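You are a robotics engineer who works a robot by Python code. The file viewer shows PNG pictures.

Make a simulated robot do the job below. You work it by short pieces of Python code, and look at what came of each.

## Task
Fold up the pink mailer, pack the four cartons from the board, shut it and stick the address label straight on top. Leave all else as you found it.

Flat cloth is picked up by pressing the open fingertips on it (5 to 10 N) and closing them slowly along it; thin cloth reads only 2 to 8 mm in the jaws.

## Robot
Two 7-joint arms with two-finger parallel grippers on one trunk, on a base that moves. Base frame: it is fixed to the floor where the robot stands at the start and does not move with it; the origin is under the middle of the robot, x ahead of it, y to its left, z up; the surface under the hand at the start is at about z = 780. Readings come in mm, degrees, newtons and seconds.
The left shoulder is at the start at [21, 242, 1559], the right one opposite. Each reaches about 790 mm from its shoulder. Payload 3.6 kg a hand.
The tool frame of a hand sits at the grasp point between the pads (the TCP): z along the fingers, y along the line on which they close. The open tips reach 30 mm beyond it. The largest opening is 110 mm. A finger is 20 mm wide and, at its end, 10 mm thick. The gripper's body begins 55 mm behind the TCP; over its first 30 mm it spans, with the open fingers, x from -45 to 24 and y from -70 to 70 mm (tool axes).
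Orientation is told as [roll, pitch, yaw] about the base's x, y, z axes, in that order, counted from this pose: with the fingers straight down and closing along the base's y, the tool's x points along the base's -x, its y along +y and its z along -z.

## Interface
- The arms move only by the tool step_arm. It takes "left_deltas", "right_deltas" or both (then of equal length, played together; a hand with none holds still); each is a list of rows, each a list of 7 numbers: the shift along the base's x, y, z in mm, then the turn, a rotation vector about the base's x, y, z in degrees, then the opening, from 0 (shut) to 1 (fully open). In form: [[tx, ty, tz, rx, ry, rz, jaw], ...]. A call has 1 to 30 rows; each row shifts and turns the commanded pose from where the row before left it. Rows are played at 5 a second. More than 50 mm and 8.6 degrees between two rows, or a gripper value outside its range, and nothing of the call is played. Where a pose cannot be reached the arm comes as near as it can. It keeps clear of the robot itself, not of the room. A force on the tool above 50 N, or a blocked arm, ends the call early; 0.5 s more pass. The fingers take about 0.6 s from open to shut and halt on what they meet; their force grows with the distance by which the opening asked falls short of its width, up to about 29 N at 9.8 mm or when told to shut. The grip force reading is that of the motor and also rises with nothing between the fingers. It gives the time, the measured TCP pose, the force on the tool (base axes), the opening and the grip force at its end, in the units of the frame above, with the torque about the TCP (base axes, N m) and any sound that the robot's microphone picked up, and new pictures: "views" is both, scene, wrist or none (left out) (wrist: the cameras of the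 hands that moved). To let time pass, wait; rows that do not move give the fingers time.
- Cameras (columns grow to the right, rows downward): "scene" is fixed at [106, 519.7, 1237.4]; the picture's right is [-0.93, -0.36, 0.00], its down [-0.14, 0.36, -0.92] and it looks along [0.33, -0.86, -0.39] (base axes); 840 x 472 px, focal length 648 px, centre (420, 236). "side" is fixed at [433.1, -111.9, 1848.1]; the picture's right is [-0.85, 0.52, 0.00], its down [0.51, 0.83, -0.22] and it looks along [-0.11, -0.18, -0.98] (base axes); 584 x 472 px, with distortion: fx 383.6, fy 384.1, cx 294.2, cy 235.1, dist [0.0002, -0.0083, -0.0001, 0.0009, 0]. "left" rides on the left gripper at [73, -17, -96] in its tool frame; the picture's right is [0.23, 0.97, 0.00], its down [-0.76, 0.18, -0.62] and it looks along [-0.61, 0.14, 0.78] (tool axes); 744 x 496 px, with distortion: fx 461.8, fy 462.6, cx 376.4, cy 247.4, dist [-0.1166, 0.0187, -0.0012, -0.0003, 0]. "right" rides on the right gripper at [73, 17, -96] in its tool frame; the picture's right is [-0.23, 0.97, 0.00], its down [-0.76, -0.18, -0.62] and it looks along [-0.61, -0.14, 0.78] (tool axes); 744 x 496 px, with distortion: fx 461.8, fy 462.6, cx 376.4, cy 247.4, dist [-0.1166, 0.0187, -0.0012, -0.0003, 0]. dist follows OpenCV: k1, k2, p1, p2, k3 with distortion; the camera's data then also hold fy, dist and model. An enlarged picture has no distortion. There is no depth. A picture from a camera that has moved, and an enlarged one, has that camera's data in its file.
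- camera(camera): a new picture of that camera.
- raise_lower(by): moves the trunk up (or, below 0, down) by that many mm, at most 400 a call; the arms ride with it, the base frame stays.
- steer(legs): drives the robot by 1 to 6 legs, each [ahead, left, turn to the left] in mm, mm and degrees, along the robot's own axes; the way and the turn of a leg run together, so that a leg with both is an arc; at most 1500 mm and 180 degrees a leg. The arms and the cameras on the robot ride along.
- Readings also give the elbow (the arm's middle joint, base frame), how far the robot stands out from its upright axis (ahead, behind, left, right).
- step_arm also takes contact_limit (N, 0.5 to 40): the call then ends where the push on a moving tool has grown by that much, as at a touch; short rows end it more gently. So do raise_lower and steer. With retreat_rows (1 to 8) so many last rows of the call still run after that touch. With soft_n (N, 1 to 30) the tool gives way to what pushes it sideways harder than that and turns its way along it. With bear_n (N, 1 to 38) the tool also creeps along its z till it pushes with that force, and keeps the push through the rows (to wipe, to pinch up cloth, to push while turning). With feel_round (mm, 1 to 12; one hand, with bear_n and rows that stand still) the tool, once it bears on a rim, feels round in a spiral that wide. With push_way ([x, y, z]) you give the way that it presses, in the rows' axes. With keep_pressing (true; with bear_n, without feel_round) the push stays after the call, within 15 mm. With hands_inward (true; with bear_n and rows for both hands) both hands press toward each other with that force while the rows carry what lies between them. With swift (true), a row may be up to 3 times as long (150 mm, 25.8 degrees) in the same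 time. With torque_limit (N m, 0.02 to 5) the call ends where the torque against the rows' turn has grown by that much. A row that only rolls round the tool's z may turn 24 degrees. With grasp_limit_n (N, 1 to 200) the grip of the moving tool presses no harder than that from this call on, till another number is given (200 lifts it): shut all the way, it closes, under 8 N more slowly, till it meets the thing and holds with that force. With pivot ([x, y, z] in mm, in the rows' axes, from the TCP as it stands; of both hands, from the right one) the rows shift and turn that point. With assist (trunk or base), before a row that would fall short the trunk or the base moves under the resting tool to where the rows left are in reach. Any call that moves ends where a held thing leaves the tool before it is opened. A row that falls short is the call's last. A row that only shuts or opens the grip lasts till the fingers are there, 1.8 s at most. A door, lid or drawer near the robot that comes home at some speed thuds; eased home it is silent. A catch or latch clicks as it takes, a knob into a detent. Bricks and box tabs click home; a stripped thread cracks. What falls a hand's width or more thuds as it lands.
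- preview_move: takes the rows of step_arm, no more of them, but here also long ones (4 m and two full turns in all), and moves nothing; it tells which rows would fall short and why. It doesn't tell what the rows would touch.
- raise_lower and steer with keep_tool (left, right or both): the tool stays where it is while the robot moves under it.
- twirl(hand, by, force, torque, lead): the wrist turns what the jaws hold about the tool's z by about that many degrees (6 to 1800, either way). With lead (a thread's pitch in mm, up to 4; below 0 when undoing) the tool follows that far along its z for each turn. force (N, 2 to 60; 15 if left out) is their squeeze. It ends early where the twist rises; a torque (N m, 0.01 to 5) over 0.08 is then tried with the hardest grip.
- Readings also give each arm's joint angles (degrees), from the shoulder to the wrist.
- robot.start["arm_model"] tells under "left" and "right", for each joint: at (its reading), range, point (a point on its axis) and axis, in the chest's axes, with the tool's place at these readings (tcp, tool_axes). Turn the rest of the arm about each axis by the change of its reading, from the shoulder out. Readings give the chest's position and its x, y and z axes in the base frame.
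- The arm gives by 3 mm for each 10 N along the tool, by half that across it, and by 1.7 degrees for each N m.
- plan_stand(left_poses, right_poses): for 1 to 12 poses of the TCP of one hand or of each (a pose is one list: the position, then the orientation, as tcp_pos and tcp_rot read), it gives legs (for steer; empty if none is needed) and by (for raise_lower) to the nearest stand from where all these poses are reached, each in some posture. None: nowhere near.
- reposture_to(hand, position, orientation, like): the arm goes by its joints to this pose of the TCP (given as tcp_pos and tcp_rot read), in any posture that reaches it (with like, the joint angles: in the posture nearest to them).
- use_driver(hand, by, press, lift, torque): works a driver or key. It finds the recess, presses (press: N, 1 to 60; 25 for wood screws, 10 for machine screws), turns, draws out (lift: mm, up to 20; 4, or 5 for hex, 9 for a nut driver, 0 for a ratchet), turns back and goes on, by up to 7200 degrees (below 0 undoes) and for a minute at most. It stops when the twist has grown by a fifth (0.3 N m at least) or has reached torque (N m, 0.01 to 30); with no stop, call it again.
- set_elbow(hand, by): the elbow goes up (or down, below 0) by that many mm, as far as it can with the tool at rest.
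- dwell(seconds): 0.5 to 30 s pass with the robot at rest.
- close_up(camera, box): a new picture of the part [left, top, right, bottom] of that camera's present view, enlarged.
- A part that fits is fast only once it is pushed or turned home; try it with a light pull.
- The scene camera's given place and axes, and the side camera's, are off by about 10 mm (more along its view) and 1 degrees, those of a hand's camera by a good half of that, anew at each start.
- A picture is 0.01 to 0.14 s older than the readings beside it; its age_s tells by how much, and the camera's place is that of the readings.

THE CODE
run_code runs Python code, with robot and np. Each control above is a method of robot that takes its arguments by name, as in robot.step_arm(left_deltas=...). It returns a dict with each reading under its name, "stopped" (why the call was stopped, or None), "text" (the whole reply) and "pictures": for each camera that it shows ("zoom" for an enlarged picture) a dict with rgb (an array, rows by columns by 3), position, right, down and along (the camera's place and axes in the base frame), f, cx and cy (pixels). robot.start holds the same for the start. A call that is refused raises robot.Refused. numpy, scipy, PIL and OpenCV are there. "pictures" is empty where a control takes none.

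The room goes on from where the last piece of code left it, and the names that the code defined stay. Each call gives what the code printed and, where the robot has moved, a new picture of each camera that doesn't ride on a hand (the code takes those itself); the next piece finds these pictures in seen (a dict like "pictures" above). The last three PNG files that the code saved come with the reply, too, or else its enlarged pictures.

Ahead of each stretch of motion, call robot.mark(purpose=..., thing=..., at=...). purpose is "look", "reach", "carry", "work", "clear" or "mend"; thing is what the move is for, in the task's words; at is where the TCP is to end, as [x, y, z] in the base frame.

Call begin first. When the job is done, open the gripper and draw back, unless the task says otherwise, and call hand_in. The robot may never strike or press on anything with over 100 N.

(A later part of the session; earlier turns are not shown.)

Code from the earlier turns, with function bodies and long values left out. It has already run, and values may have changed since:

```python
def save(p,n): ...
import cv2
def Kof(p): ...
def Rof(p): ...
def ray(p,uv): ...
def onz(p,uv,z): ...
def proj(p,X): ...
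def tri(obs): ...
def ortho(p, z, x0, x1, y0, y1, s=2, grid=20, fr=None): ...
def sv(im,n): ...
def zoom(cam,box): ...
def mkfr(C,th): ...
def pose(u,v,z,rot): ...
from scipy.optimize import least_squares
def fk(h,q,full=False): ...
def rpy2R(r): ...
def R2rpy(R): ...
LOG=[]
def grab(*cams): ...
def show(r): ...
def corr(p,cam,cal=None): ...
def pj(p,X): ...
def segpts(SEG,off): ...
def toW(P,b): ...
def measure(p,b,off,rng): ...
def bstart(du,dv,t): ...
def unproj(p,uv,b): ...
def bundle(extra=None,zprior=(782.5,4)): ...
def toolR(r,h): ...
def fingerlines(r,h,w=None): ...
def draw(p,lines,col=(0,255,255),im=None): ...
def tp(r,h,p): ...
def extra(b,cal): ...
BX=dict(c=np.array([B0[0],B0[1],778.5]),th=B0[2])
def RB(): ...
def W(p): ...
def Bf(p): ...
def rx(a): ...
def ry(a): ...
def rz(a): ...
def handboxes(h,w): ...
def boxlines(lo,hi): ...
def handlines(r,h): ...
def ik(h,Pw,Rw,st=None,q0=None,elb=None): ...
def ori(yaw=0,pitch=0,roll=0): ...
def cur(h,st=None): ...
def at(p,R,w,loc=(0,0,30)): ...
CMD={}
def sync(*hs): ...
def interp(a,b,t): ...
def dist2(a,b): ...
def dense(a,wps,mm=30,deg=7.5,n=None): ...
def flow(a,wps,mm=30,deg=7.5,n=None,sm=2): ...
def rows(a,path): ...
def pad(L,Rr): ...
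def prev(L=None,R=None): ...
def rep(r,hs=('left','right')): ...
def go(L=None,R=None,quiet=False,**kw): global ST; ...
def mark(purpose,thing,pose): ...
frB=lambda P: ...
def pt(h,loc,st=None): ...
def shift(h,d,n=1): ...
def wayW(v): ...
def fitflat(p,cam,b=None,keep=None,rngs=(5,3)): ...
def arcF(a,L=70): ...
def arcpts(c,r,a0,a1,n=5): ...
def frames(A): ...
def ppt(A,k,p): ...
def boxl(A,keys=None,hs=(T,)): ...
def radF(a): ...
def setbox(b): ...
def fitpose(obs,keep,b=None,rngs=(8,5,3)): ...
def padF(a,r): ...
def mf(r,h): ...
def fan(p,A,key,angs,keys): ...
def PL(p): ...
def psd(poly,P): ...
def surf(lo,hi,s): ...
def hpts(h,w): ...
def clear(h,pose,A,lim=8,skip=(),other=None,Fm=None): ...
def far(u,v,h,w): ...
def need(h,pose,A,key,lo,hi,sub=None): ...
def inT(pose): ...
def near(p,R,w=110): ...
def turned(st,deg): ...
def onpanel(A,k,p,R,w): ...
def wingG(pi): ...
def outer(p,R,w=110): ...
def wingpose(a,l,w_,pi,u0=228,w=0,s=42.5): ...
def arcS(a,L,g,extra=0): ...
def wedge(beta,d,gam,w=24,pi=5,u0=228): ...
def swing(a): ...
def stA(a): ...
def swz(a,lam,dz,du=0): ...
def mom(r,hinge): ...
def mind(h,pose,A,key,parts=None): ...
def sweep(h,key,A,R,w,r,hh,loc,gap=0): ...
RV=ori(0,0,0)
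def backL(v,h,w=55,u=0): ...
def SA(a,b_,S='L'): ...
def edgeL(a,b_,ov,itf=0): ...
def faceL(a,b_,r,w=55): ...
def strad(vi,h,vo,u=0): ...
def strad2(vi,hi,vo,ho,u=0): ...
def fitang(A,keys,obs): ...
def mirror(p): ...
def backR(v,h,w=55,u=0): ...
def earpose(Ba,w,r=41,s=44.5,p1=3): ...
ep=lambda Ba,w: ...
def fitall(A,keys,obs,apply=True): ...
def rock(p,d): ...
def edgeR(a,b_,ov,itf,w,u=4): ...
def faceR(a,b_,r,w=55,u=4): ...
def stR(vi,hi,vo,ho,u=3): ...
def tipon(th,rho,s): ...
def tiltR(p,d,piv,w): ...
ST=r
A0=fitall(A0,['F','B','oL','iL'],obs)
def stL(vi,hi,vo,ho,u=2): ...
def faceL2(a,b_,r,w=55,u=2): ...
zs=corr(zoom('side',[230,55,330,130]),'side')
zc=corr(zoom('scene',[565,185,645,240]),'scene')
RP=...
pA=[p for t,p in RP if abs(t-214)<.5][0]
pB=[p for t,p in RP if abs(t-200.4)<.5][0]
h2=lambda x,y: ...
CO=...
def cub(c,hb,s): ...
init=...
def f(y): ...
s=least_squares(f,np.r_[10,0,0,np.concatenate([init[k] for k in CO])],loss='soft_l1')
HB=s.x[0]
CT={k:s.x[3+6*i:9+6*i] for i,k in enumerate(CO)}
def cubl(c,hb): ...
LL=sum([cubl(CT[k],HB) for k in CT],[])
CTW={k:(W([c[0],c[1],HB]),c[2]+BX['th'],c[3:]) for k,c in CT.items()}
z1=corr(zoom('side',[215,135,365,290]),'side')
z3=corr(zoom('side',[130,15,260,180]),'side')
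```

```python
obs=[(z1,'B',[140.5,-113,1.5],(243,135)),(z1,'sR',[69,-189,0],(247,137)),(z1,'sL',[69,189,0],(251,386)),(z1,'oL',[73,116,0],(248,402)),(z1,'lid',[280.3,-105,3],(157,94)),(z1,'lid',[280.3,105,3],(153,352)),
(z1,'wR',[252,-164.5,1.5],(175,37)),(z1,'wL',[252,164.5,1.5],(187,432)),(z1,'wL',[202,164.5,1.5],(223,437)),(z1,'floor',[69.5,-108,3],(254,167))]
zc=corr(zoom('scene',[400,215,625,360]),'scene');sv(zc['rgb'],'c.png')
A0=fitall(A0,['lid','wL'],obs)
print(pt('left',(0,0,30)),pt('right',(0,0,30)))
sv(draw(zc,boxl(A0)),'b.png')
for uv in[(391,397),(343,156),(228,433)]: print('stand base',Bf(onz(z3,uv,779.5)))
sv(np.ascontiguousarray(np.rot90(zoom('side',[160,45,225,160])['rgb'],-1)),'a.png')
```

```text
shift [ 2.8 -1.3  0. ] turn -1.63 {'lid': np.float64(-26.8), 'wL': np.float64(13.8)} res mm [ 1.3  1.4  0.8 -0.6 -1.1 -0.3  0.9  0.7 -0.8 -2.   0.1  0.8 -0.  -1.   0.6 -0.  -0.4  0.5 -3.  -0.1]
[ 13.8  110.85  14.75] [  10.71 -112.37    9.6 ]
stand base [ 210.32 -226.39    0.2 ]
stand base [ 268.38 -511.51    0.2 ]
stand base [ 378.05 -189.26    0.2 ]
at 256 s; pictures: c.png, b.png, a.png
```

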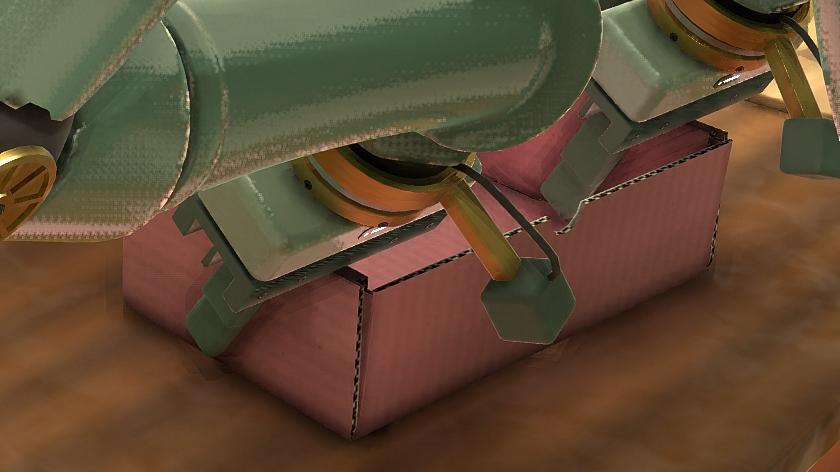

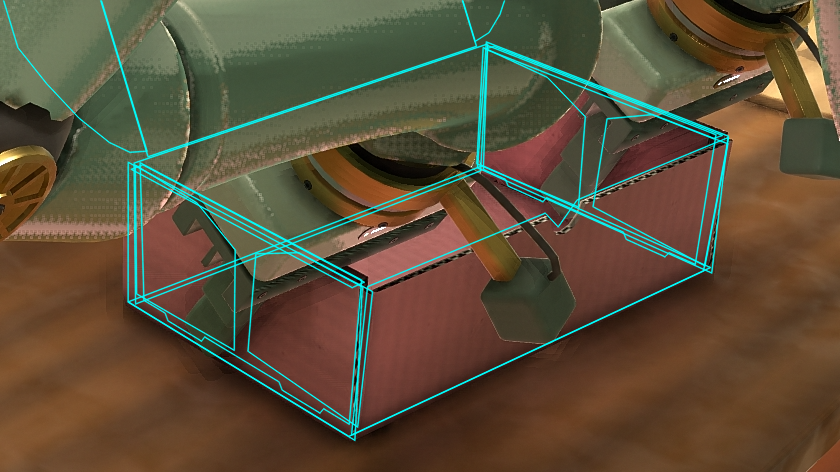

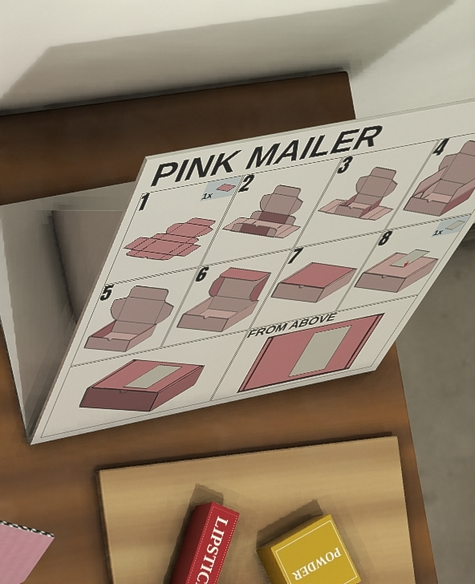

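```python
def lidR(A,k,g,tau):
    "hand in the plane of panel k, pointing inward, tilted toward the lid hinge by tau; camera outward/low"
    t=np.radians(tau);z=np.array([-np.sin(t),-g*np.cos(t),0]);x_=-np.array([np.cos(t),-g*np.sin(t),0]);return frames(A)[k][0]@np.c_[x_,np.cross(z,x_),z]
def wingpose(A,g,psi,w,gap=0,d=43,s=220,tau=30):
    k='wL' if g>0 else 'wR';B_={**A,k:psi};R=lidR(A,'lid',g,tau)
    sB=np.sign(R[:,1]@frames(A)['lid'][0][:,2])
    P=ppt(B_,k,[s,g*(105+d),-5*abs(np.cos(np.radians(psi)))-gap])
    return at(P,R,w,(-10,sB*(w/2+5),30))
WS=[(25,6),(38,16),(51,27),(64,38),(77,47),(90,52),(102,53),(114,48),(126,41),(137,34),(146,28)]
WL0=wingpose(A0,1,13.8,0,gap=9);WL=[wingpose(A0,1,a,w) for a,w in WS]
for (a,w),p in zip(WS,WL): print(a,(p[0]+30*p[1][:,2]).round(0),clear('left',p,{**A0,'wL':a},lim=10,other=cur('right')))
m=cur('left');cl=(m[0]+[0,0,-10.6],m[1],9.3)
Rw=WL0[1];mid=lambda f:interp((m[0],m[1],0),(m[0],Rw,0),f)[1]
pL=[(m[0],m[1],30)];pL+=flow(pL[0],[(m[0]+[-12,1,45],mid(.05),30),at([5,125,100],mid(.25),20),at([50,190,118],mid(.6),0),at([122,192,125],Rw,0),(WL0[0]-18*Rw[:,2],Rw,0),WL0],mm=26,sm=1)
for p in pL: print((p[0]+30*p[1][:,2]).round(0),round(p[2]),clear('left',p,A0,lim=6,other=cur('right')))
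old=CMD['left'];CMD['left']=cl;print(prev(L=pL+WL));CMD['left']=old
def flappose(A,g,psi,w,rho=38,y=68,tau=45):
    B_={**A,'flap':psi};return at(ppt(B_,'flap',[280.3+rho,g*y,1.5]),lidR(B_,'flap',g,tau),w)
Aw={**A0,'wL':75,'wR':75}
WR=[wingpose(A0,-1,a,w) for a,w in [(0,0)]+WS];FR=[flappose(Aw,-1,a,3) for a in (0,25,50,75,100)]
for a,p in zip((0,25,50,75,100),FR): print(a,(p[0]+30*p[1][:,2]).round(0),clear('right',p,{**Aw,'flap':a},lim=15,skip=['flap']))
print(prev(R=[at([0,-180,130],ori(0,10,20),0)]+WR+FR))
```

```text
25 [101. 152. 136.] [(-0.0, 'tipm', 'wL'), (9.0, 'finm', 'wL')]
38 [ 97. 147. 138.] [(-0.0, 'tipm', 'wL')]
51 [ 95. 141. 139.] [(-0.0, 'tipm', 'wL')]
64 [ 94. 132. 140.] [(0.0, 'tipm', 'wL')]
77 [ 94. 122. 140.] [(0.0, 'tipm', 'wL')]
90 [ 95. 112. 139.] [(-0.0, 'tipm', 'wL')]
102 [ 95. 104. 139.] [(0.0, 'tipm', 'wL')]
114 [ 95.  96. 139.] [(-0.0, 'tipm', 'wL')]
126 [ 95.  88. 139.] [(-0.0, 'tipm', 'wL'), (7.1, 'finp', 'lid'), (7.1, 'tipp', 'lid'), (7.7, 'tipp', 'wL'), (7.9, 'finp', 'wL')]
137 [ 95.  82. 139.] [(-0.0, 'tipm', 'wL'), (4.4, 'finp', 'lid'), (4.4, 'tipp', 'lid'), (4.8, 'finp', 'wL'), (4.8, 'tipp', 'wL')]
146 [ 97.  78. 138.] [(0.0, 'tipm', 'wL'), (2.8, 'finp', 'lid'), (2.8, 'tipp', 'lid'), (3.0, 'finp', 'wL'), (3.1, 'tipp', 'wL')]
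[ 14. 111.  15.] 30 [(-0.8, 'body', 'iL'), (-0.7, 'body', 'oL'), (-0.6, 'body', 'sL'), (1.5, 'body', 'eFL')]
[  8. 111.  39.] 30 []
[  4. 112.  61.] 28 []
[  4. 117.  79.] 25 [(4.2, 'tipm', 'sL'), (4.3, 'tipm', 'iL')]
[  7. 125.  94.] 21 []
[ 14. 137. 102.] 16 []
[ 24. 151. 107.] 12 []
[ 35. 167. 111.] 7 []
[ 46. 180. 115.] 3 []
[ 58. 188. 118.] 1 []
[ 73. 190. 120.] 0 []
[ 88. 190. 121.] 0 []
[102. 190. 123.] 0 []
[114. 188. 126.] 0 []
[117. 176. 130.] 0 []
[114. 155. 129.] 0 []
every row is in reach
0 [155. -68. 228.] []
25 [139. -68. 233.] []
50 [123. -68. 230.] []
75 [109. -68. 220.] []
100 [101. -68. 206.] [(8.2, 'finp', 'wR')]
right hand would fall short: row 14 (row 14: the arm is stretched; short by 17.0 mm and 2.0 degrees; another posture of the arm reaches the last pose; with assist the robot looks for a place from which the rows are in reach)
at 256 s; pictures: scene, side
```

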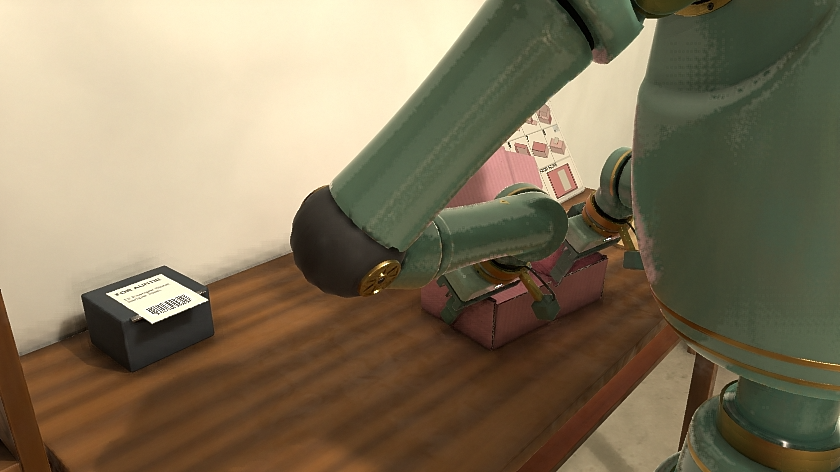

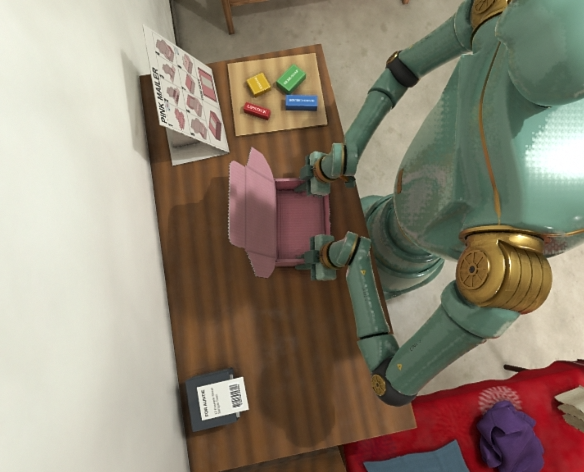

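```python
CMD['left']=cl
pL=[(m[0],m[1],30)];pL+=flow(pL[0],[(m[0]+[-12,1,50],mid(.05),30),at([5,120,104],mid(.25),20),at([50,190,118],mid(.6),0),at([124,192,125],Rw,0),(WL0[0]-18*Rw[:,2],Rw,0),WL0],mm=26,sm=1)
mark('reach','left wing of the lid of the pink mailer',WL0);r=go(L=pL[:-2],views='wrist')
pl=corr(r['pictures']['left'],'left');sv(draw(pl,boxl(A0)),'a.png')
z1=corr(zoom('side',[215,135,365,310]),'side');sv(draw(z1,boxl(A0)),'b.png');sv(zoom('scene',[400,215,625,360])['rgb'],'c.png')
```

```text
t 260.9 stopped: None
  left tcp [123.56 216.44 139.7 ] tip [118.63 189.82 126.77] z [-0.16 -0.89 -0.43] w 0.1 grip 23.0 F [ 0.24 -0.21 -0.9 ] cmd-meas [-1.2  -2.91  0.79] q [33.4, 47.3, -33.2, 61.1, 153.1, -104.2, -40.4]
  right tcp [  -4.12 -111.65   36.5 ] tip [  11.51 -111.37   10.89] z [ 0.52  0.01 -0.85] w 8.6 grip 28.9 F [-0.08 -1.44 16.7 ] cmd-meas [-0.89 -1.45  7.3 ] q [24.5, 16.8, -67.8, 101.8, 25.2, -92.1, 87.1]
  > right_still pressing with: 18
  > left joints allow a turn about the tool's z of: [170.0, -220.0]
  > stops so far: 1, the hardest at 60 N
at 261 s; pictures: scene, side, a.png, b.png, c.png
```

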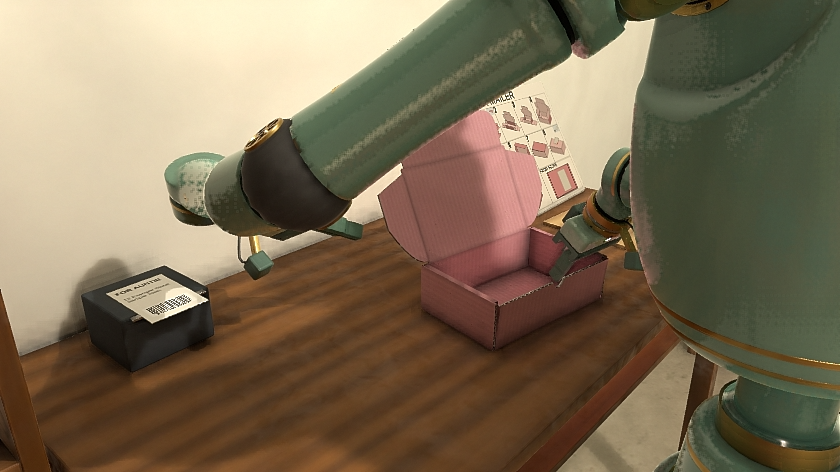

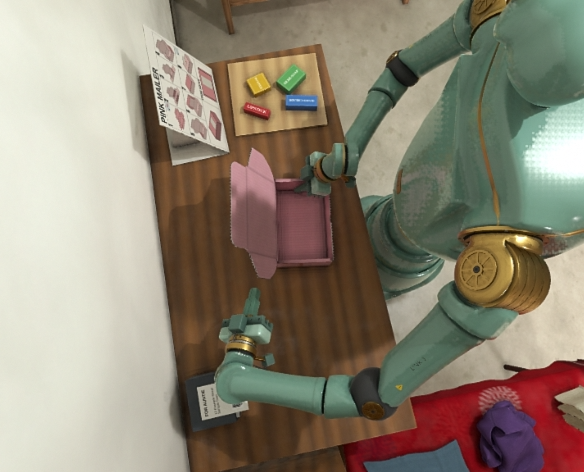

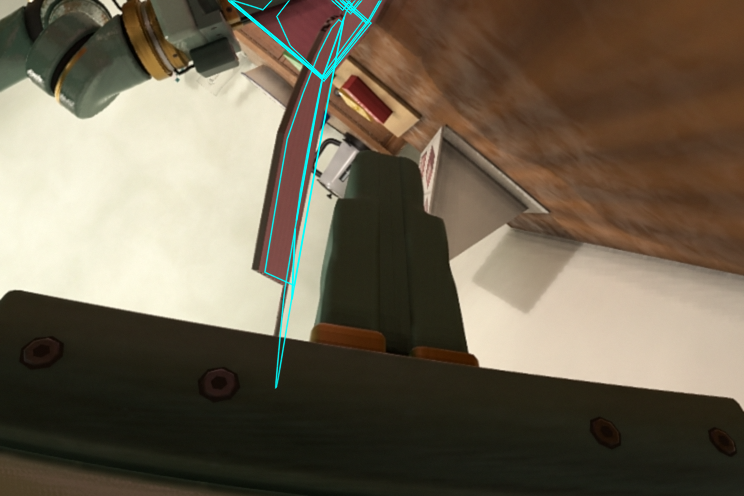

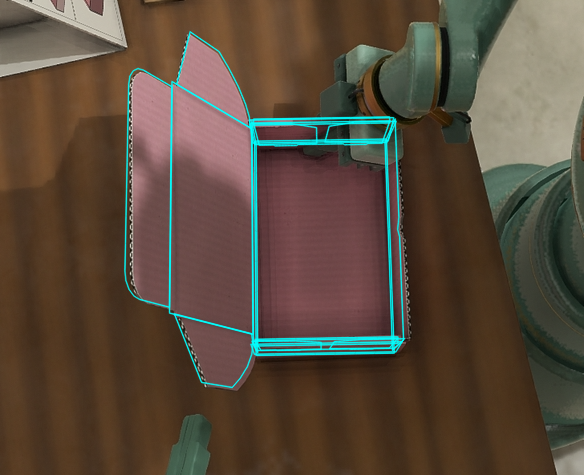

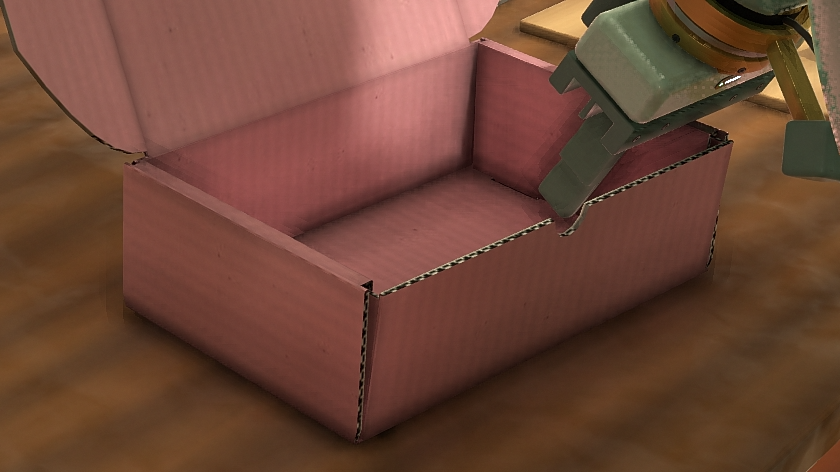

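```python
o=np.array([-1.5,-.5,.5]);WL=[(p[0]+o,p[1],p[2]) for p in WL]
r=go(L=[(p[0]+o,p[1],p[2]) for p in pL[-2:]],quiet=True)
mark('work','left wing of the lid of the pink mailer',WL[-1]);r=go(L=WL+[WL[-1]],contact_limit=8,views='wrist')
A={**A0,'wL':146}
pl=corr(r['pictures']['left'],'left');sv(draw(pl,boxl(A)),'a.png')
z1=corr(zoom('side',[215,135,365,310]),'side');sv(draw(z1,boxl(A)),'b.png');z2=corr(zoom('scene',[330,100,620,300]),'scene');sv(draw(z2,boxl(A,['lid','wL','wR','flap'])),'c.png')
```

```text
t 266.0 stopped: None
  left tcp [103.42 105.66 150.1 ] tip [ 97.09  79.05 137.78] z [-0.21 -0.89 -0.41] w 26.2 grip 1.0 F [-0.33  2.13  0.3 ] cmd-meas [-1.31 -2.67  1.87] q [31.7, 41.4, -35.1, 76.3, 142.4, -91.3, -34.4]
  right tcp [  -4.38 -112.39   35.4 ] tip [  11.02 -112.2     9.66] z [ 0.51  0.01 -0.86] w 8.6 grip 28.8 F [-1.63 -4.33 18.3 ] cmd-meas [-0.62 -0.72  8.4 ] q [24.4, 16.6, -67.4, 101.6, 25.7, -92.4, 87.3]
  > right_still pressing with: 18
  > left joints allow a turn about the tool's z of: [180.0, -220.0]
  > stops so far: 1, the hardest at 60 N
at 266 s; pictures: scene, side, a.png, b.png, c.png
```

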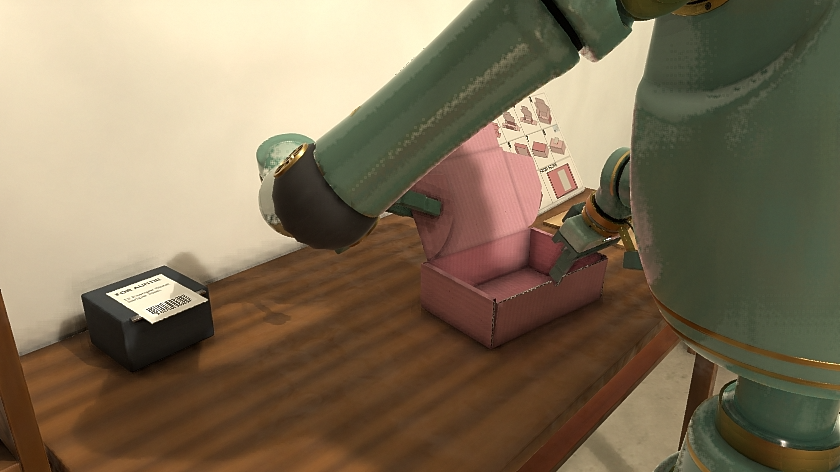

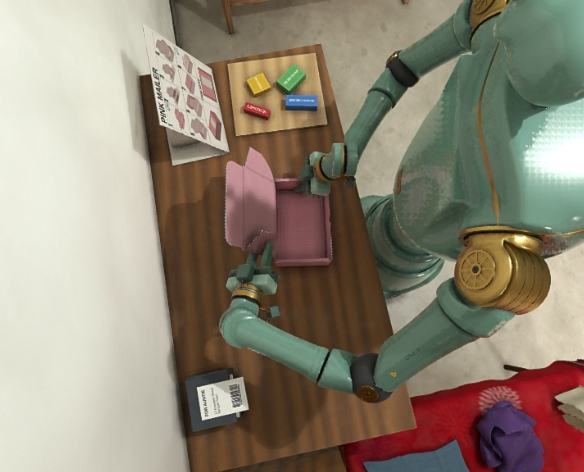

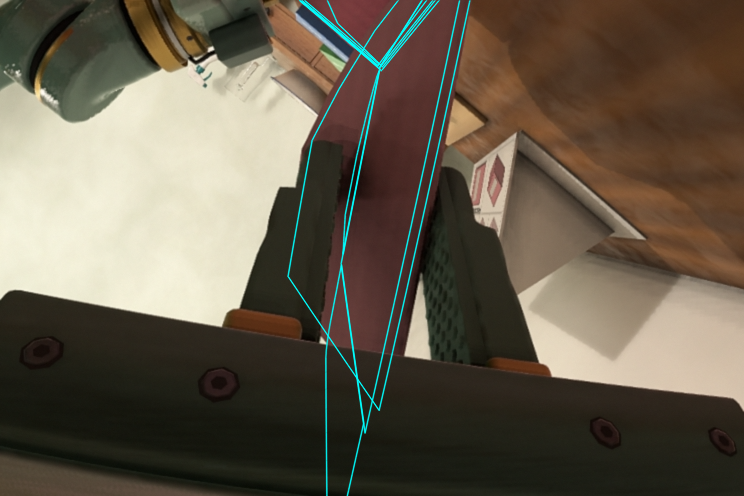

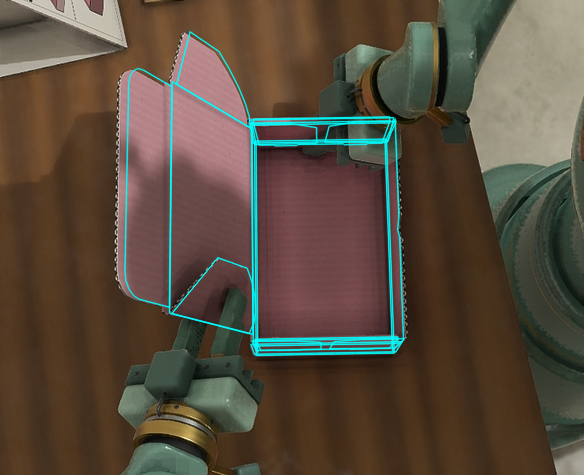

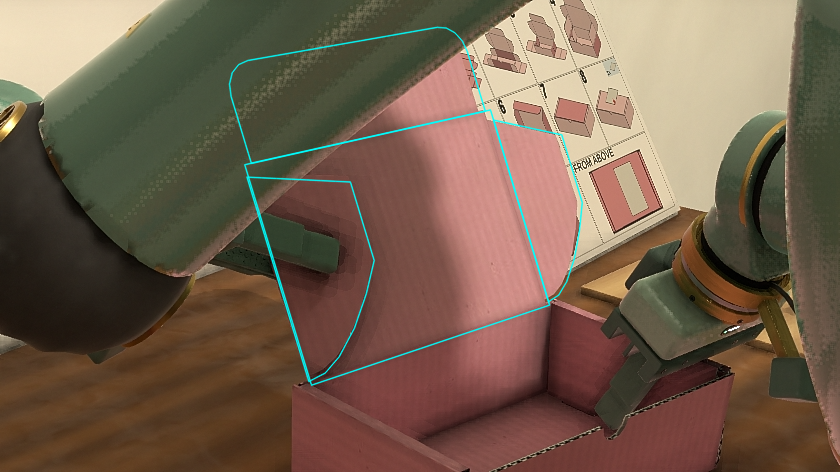

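```python
def carton(k):
    p,th,d=CTW[k];return Bf(p),th-BX['th'],d
def grasp(k,w=None,dz=5.5):
    p,yaw,d=carton(k);return at(p+[0,0,dz],ori(yaw,0,0),d[1]+22 if w is None else w)
def up(p,dz,w=None): return (p[0]+[0,0,dz],p[1],p[2] if w is None else w)
A0.update(wL=75,lid=-29)
c=CMD['left'];LW=at([8,238,125],RV,36)
pL=flow(c,[(c[0]-28*c[1][:,2]+[-4,0,2],c[1],44),(c[0]-75*c[1][:,2]+[-6,0,0],c[1],44),at([60,205,150],interp(c,LW,.5)[1],40),LW],mm=28,sm=1)
for p in pL: print('L',(p[0]+30*p[1][:,2]).round(0),round(p[2]),clear('left',p,A0,lim=5))
m=cur('right');cr=(m[0]+[0,-.5,-5.4],m[1],0);G=grasp('cream')
pR=[(m[0]+[0,0,-.5],m[1],26)]*2;pR+=flow(pR[0],[(m[0]+[-10,0,55],m[1],26),at([2,-122,102],ori(-1,24,0),30),at([-10,-300,105],ori(-3,6,0),50),up(G,62),up(G,25),G],mm=32,sm=1)
for p in pR: print('R',(p[0]+30*p[1][:,2]).round(0),round(p[2]),clear('right',p,A0,lim=5))
old=CMD['right'];CMD['right']=cr;t1=prev(L=pL);t2=prev(R=pR);print(t1,t2);CMD['right']=old
if t1.startswith('every') and t2.startswith('every'):
    mark('clear','left wing of the lid of the pink mailer',LW);go(L=pL[:4],quiet=True)
    CMD['right']=cr;mark('reach','hand cream carton',G);r=go(pL[4:],pR[:-1],views='wrist')
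    pr=corr(r['pictures']['right'],'right');LL=sum([cubl([*carton(k)[0][:2],carton(k)[1],*carton(k)[2]],HB) for k in CTW],[]);sv(draw(pr,LL),'a.png')
    z1=corr(zoom('side',[215,135,365,290]),'side');sv(draw(z1,boxl(A0)),'b.png');z2=corr(zoom('scene',[370,100,640,360]),'scene');sv(z2['rgb'],'c.png')
```

```text
L [ 98. 100. 152.] 40 [(-1.5, 'finm', 'wL'), (-1.5, 'tipm', 'wL'), (-0.1, 'tipp', 'lid'), (1.0, 'tipp', 'wL')]
L [102. 123. 163.] 44 [(-1.4, 'tipm', 'wL')]
L [103. 141. 168.] 44 []
L [ 99. 153. 168.] 43 []
L [ 92. 162. 164.] 43 []
L [ 85. 171. 161.] 42 []
L [ 78. 181. 157.] 41 []
L [ 71. 191. 154.] 41 []
L [ 63. 200. 151.] 40 []
L [ 56. 207. 147.] 40 []
L [ 48. 213. 143.] 39 []
L [ 41. 218. 139.] 38 []
L [ 33. 223. 135.] 38 []
L [ 25. 228. 132.] 37 []
L [ 17. 233. 128.] 37 []
L [  8. 238. 125.] 36 []
R [  11. -112.    9.] 26 [(-0.4, 'body', 'sR'), (0.1, 'body', 'iR'), (0.4, 'body', 'oR'), (0.9, 'body', 'eFR'), (1.0, 'tipp', 'floor'), (4.0, 'tipm', 'table'), (4.0, 'tipp', 'table')]
R [  11. -112.    9.] 26 [(-0.4, 'body', 'sR'), (0.1, 'body', 'iR'), (0.4, 'body', 'oR'), (0.9, 'body', 'eFR'), (1.0, 'tipp', 'floor'), (4.0, 'tipm', 'table'), (4.0, 'tipp', 'table')]
R [   6. -112.   38.] 26 []
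R [   2. -115.   67.] 27 []
R [   1. -124.   90.] 29 []
R [   0. -146.  100.] 33 []
R [  -1. -174.  103.] 36 []
R [  -3. -204.  103.] 39 []
R [  -5. -233.  104.] 43 []
R [  -7. -263.  104.] 46 []
R [  -9. -292.  103.] 49 []
R [  -9. -321.   97.] 52 []
R [  -8. -348.   87.] 55 []
R [  -8. -368.   71.] 56 []
R [  -7. -375.   46.] 57 []
R [  -7. -375.   16.] 57 []
every row is in reach every row is in reach
t 271.0 stopped: None
  left tcp [  9.59 240.03 154.5 ] tip [ 10.95 240.29 124.53] z [ 0.05  0.01 -1.  ] w 35.7 grip 0.0 F [0.17 0.1  0.2 ] cmd-meas [-1.59 -2.03  0.5 ] q [31.4, 69.6, -49.4, 126.4, 91.7, -101.0, 91.8]
  right tcp [  -5.22 -375.23   74.7 ] tip [  -4.28 -375.32   44.71] z [ 0.03 -0.   -1.  ] w 57.1 grip 0.0 F [ 0.54  0.66 -0.6 ] cmd-meas [-2.13  0.71  1.25] q [21.9, 34.0, -27.3, 99.8, 78.1, -119.7, 61.7]
  > left joints allow a turn about the tool's z of: [260.0, -80.0]
  > right joints allow a turn about the tool's z of: [140.0, -230.0]
  > stops so far: 1, the hardest at 60 N
at 271 s; pictures: scene, side, a.png, b.png, c.png
```

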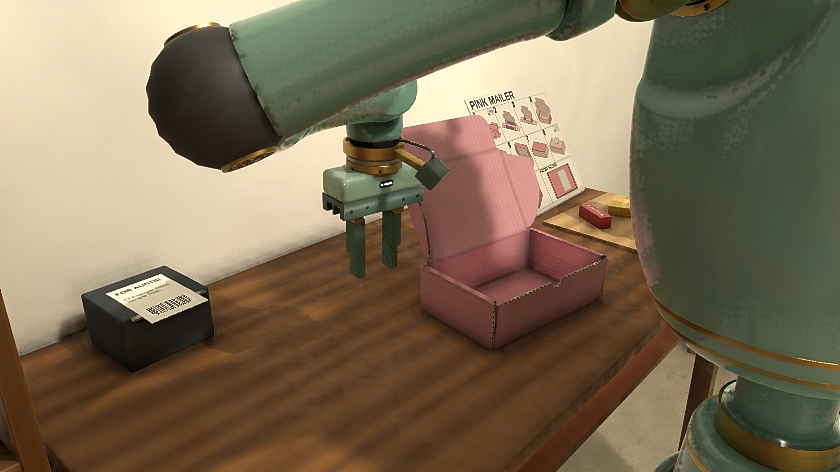

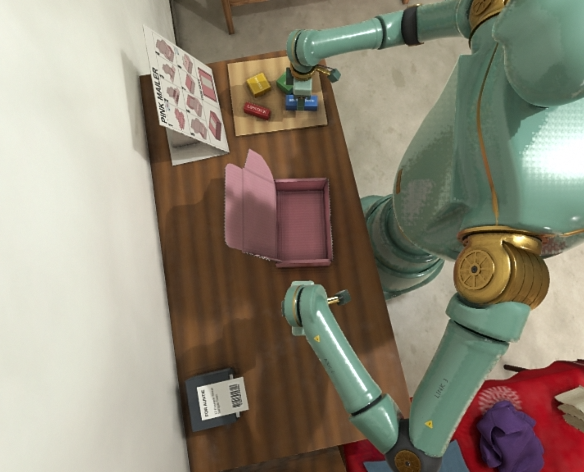

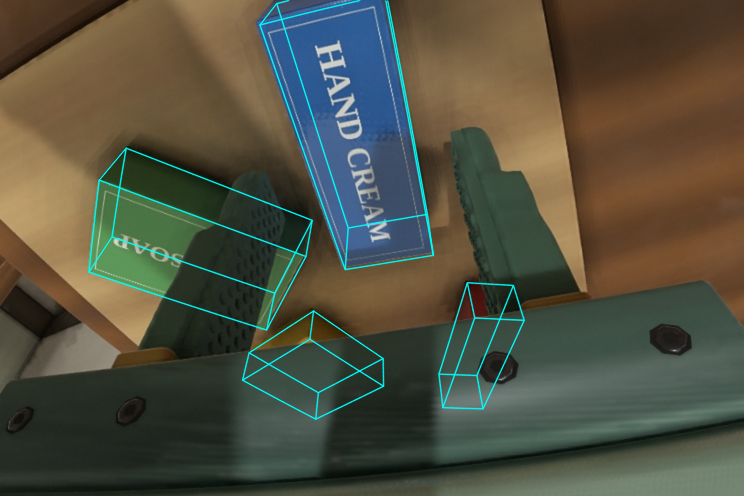

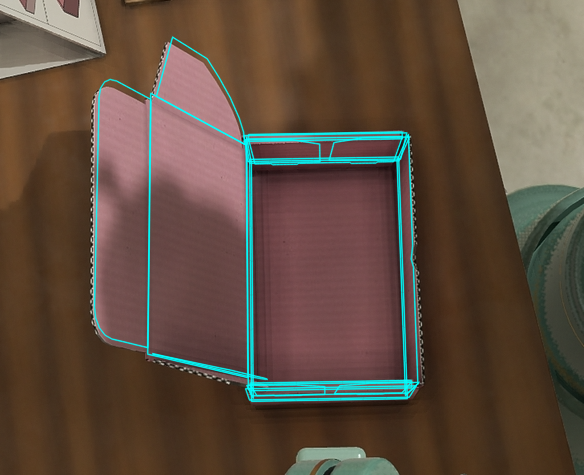

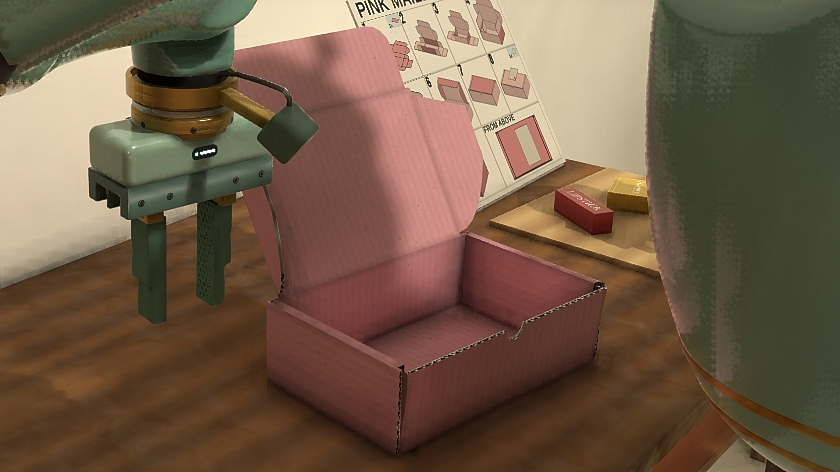

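```python
obs=[(z1,'sR',[69,-189,0],(247,138)),(z1,'sL',[69,189,0],(251,389)),(z1,'sL',[-69,189,0],(412,387)),(z1,'F',[-140.8,113,1.5],(423,385)),(z1,'F',[-140.8,-113,1.5],(413,134)),(z1,'B',[140.5,-113,1.5],(243,137)),(z1,'lid',[280.3,105,3],(147,355)),(z1,'lid',[280.3,-105,3],(149,100)),
(z2,'oL',[-73,116,1.5],(397,454)),(z2,'oR',[-73,-116,1.5],(596,358)),(z2,'F',[-140.8,113,1.5],(409,374)),(z2,'F',[-140.8,-113,1.5],(605,287)),(z2,'oL',[73,185.5,0],(267,304)),(z2,'oL',[73,116,0],(267,380)),(z2,'floor',[69.5,-108,3],(462,304))]
A0=fitall(A0,['F','B','lid'],obs);A0['wL']=72
sync('left','right');CMD['left']=(*CMD['left'][:2],36);CMD['right']=(*CMD['right'][:2],57)
PL={'cream':(0,68,0),'soap':(22,7,0),'powder':(28,-61,0),'lipstick':(-36,-55,-90)}
def place(k,w,dz=5.5): u,v,y=PL[k];return at([u,v,3+dz],ori(y,0,0),w)
def carry(k,G,w,via=None):
    P=place(k,w);mid=interp(G,P,.6)[1]
    wp=[up(G,45,w),(np.array([G[0][0]*.7+(-5)*.3,G[0][1]+55,122]),interp(G,P,.15)[1],w),(np.array([min(P[0][0],5),-190,126]),mid,w)]
    wp+=[(np.array([P[0][0],max(P[0][1]-35,-85) if P[0][1]>0 else P[0][1]-8,124]),P[1],w),up(P,55),up(P,5)]
    return flow(up(G,0,w),wp,mm=34,sm=1),P
G=grasp('cream');wg=carton('cream')[2][1]-6
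pc,P=carry('cream',G,wg)
for p in pc: print((p[0]+30*p[1][:,2]).round(0),clear('right',p,A0,lim=8,other=cur('left')))
t=prev(R=[G]+pc);print(t)
if t.startswith('every'):
    r=go(R=[up(G,13),G,up(G,0,wg),up(G,0,wg)])
```

```text
shift [-0.3  1.3  0. ] turn 0.43 {'F': np.float64(83.8), 'B': np.float64(88.6), 'lid': np.float64(-28.8)} res mm [ 0.3  0.3  0.  -1.   0.5 -2.7  0.5 -0.5 -1.   0.6  0.2  1.4  0.3  1.4 -0.4 -3.3 -0.9  1.3 -0.   1.9 -0.3 -1.5  2.9  0.1 -0.3 -2.3 -0.2 -0.6 -0.3
  0.1]
[ -10. -371.   46.] []
[  -9. -355.   70.] []
[  -8. -328.   85.] []
[  -7. -297.   92.] []
[  -5. -265.   94.] []
[  -3. -232.   95.] []
[  -1. -199.   95.] []
[  -0. -166.   96.] []
[   0. -133.   95.] []
[   0. -101.   95.] []
[  0. -68.  95.] []
[  0. -35.  95.] []
[ 0. -2. 94.] []
[ 0. 29. 89.] []
[ 0. 53. 72.] []
[ 0. 65. 45.] []
[ 0. 68. 14.] []
every row is in reach
t 272.5 stopped: None
  left tcp [ 11.42 238.74 154.5 ] tip [ 12.79 238.99 124.53] z [ 0.05  0.01 -1.  ] w 35.7 grip 0.0 F [0.25 0.37 0.7 ] cmd-meas [ 0.19 -0.12  0.  ] q [31.4, 69.6, -49.4, 126.4, 91.6, -101.0, 91.7]
  right tcp [ -11.24 -375.52   47.7 ] tip [ -11.24 -375.52   17.7 ] z [ 0.  0. -1.] w 35.1 grip 18.5 F [-1.31 -0.53  1.8 ] cmd-meas [ 1.34 -0.27 -1.48] q [21.5, 32.2, -28.4, 94.8, 74.8, -116.1, 58.5]
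  > left_mean force: [0.09, 0.05, -0.07]
  > right_mean force: [-0.89, 0.45, 1.65]
  > right joints allow a turn about the tool's z of: [140.0, -230.0]
  > stops so far: 1, the hardest at 60 N
at 273 s; pictures: scene, side
```

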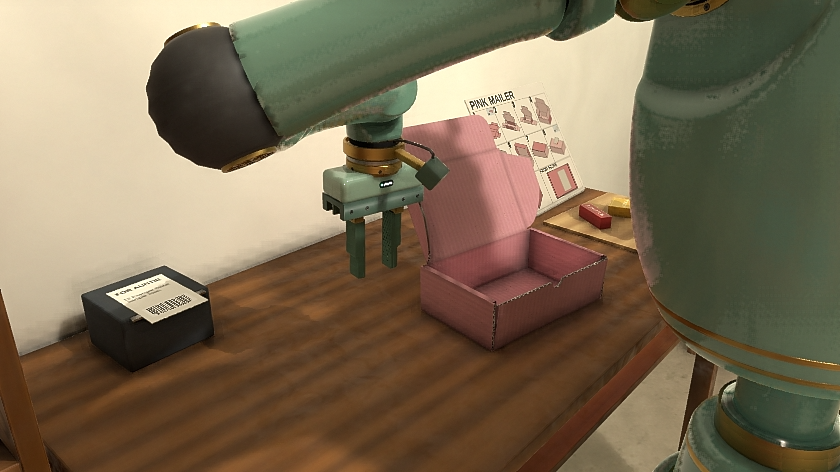

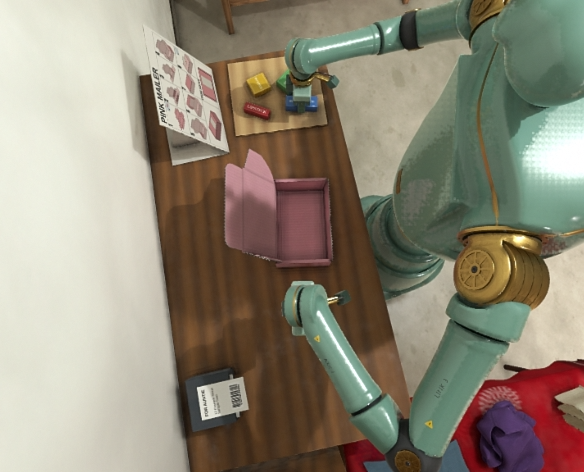

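```python
def setdown(k,pc,P):
    mark('carry',k+' carton into the pink mailer',P);r=go(R=pc,quiet=True)
    if r['stopped']: rep(r);return False
    r=go(R=[up(P,1),up(P,-2.5)],contact_limit=2.5,quiet=True)
    m=cur('right');print('set',r['stopped'],pt('right',(0,0,30)),r['right_width'],RB().T@np.array(r['right_ft_force']))
    if r['stopped']: CMD['right']=(np.array([*CMD['right'][0][:2],m[0][2]-.5]),CMD['right'][1],CMD['right'][2])
    return True
def tonext(k0,k1):
    c=CMD['right'];wo=ST['right_width']+7;G=grasp(k1);c=(c[0],c[1],wo)
    wp=[up(c,50),(np.array([min(c[0][0],10),c[0][1]-12,124]),c[1],wo+4),(np.array([min(c[0][0],10)*.5+5,-190,126]),interp(c,G,.3)[1],G[2]),(np.array([G[0][0]*.8,G[0][1]+50,120]),interp(c,G,.85)[1],G[2]),up(G,55),up(G,20),G]
    return [c]+flow(c,wp,mm=34,sm=1),G
if setdown('hand cream',pc,P):
    pn,G=tonext('cream','soap');print([x for x in (clear('right',p,A0,lim=4) for p in pn) if x])
    t=prev(R=pn);print(t)
    if t.startswith('every'):
        mark('reach','soap carton',G);r=go(R=pn[:-1],views='wrist')
        pr=corr(r['pictures']['right'],'right');sv(draw(pr,LL),'a.png')
        z1=corr(zoom('side',[215,135,365,290]),'side');sv(draw(z1,boxl(A0)),'b.png')
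```

```text
set stopped in row 2 (right hand): the force on the tool changed by as much as was asked; the commanded pose now lies on the row's line, as far along as the tool got [-1.15 69.32 13.2 ] 35.1 [ 0.01  0.58 -0.6 ]
[[(4.0, 'finp', 'iL')]]
every row is in reach
t 282.7 stopped: None
  left tcp [ 11.53 238.57 154.5 ] tip [ 12.89 238.82 124.53] z [ 0.05  0.01 -1.  ] w 35.7 grip 0.1 F [ 0.09 -0.76  0.1 ] cmd-meas [0.09 0.05 0.  ] q [31.4, 69.6, -49.4, 126.4, 91.6, -101.0, 91.7]
  right tcp [  17.77 -452.9    77.8 ] tip [  17.88 -452.79   47.8 ] z [ 0.  0. -1.] w 72.2 grip 0.1 F [-0.41  0.11 -0.1 ] cmd-meas [ 1.51 -1.07 -0.54] q [42.1, 49.2, -52.4, 85.4, 89.0, -97.5, -0.4]
  > right joints allow a turn about the tool's z of: [170.0, -170.0]
  > stops so far: 1, the hardest at 60 N
at 283 s; pictures: scene, side, a.png, b.png
```

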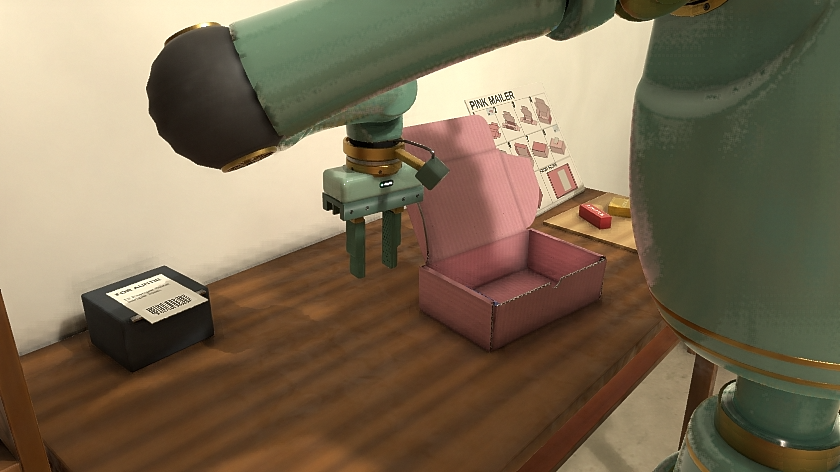

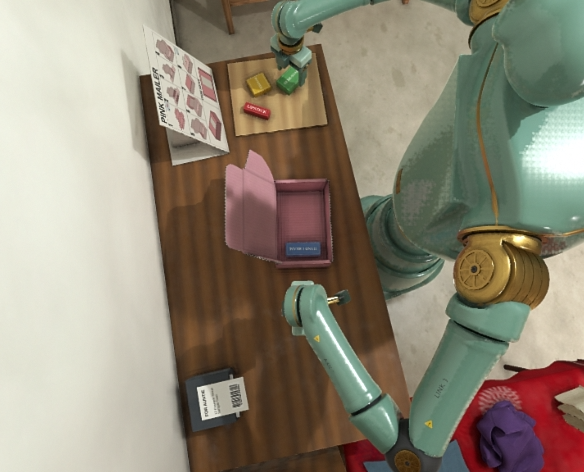

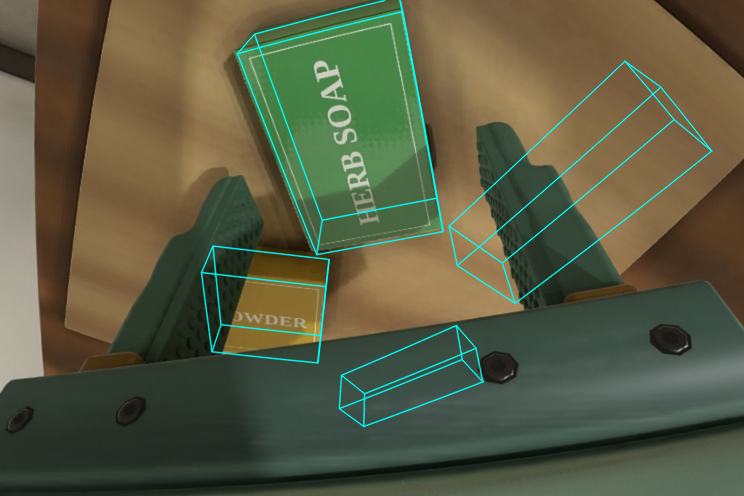

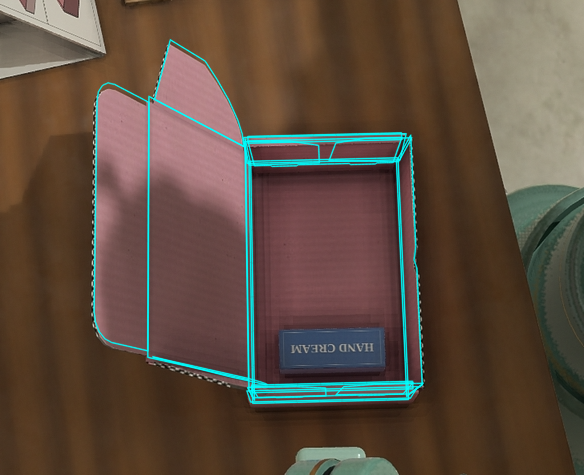

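```python
cc=W([0,1.5,0]);setbox([cc[0],cc[1],BX['th']]);PL.update(soap=(22,5.5,0),powder=(28,-62,0))
G=grasp('soap');wg=carton('soap')[2][1]-5.5
r=go(R=[up(G,13),G,up(G,0,wg),up(G,0,wg)],quiet=True);print(r['right_width'],r['right_grasp_force'],pt('right',(0,0,30)),r['stopped'])
pc,P=carry('soap',G,wg)
bad=[x for x in (clear('right',p,A0,lim=6,other=cur('left')) for p in pc) if x];print(bad)
t=prev(R=pc);print(t)
if t.startswith('every') and r['right_grasp_force']>8 and abs(r['right_width']-50.7)<4 and setdown('soap',pc,P):
    pn,G=tonext('soap','powder');print([x for x in (clear('right',p,A0,lim=4) for p in pn) if x])
    t=prev(R=pn);print(t)
    if t.startswith('every'):
        mark('reach','powder carton',G);r=go(R=pn[:-1],views='wrist')
        pr=corr(r['pictures']['right'],'right');sv(draw(pr,LL),'a.png')
        z1=corr(zoom('side',[215,135,365,290]),'side');sv(draw(z1,boxl(A0)),'b.png')
```

```text
51.4 17.6 [  18.22 -455.3    17.3 ] None
[]
every row is in reach
set stopped in row 2 (right hand): the force on the tool changed by as much as was asked; the commanded pose now lies on the row's line, as far along as the tool got [21.87  6.06 13.1 ] 51.4 [-0.38 -0.34 -0.8 ]
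[]
every row is in reach
t 293.5 stopped: None
  left tcp [ 11.56 237.2  154.4 ] tip [ 12.92 237.46 124.43] z [ 0.05  0.01 -1.  ] w 35.7 grip 0.0 F [-0.14  0.04  0.7 ] cmd-meas [ 0.05 -0.09  0.1 ] q [31.4, 69.6, -49.4, 126.4, 91.6, -101.0, 91.8]
  right tcp [ 116.66 -439.17   77.7 ] tip [ 116.71 -438.91   47.7 ] z [ 0.    0.01 -1.  ] w 76.4 grip 0.1 F [0.21 0.24 0.2 ] cmd-meas [ 1.31 -1.63 -0.01] q [55.1, 30.4, -52.9, 55.2, 85.1, -98.0, 10.1]
  > right joints allow a turn about the tool's z of: [160.0, -180.0]
  > stops so far: 1, the hardest at 60 N
at 294 s; pictures: scene, side, a.png, b.png
```

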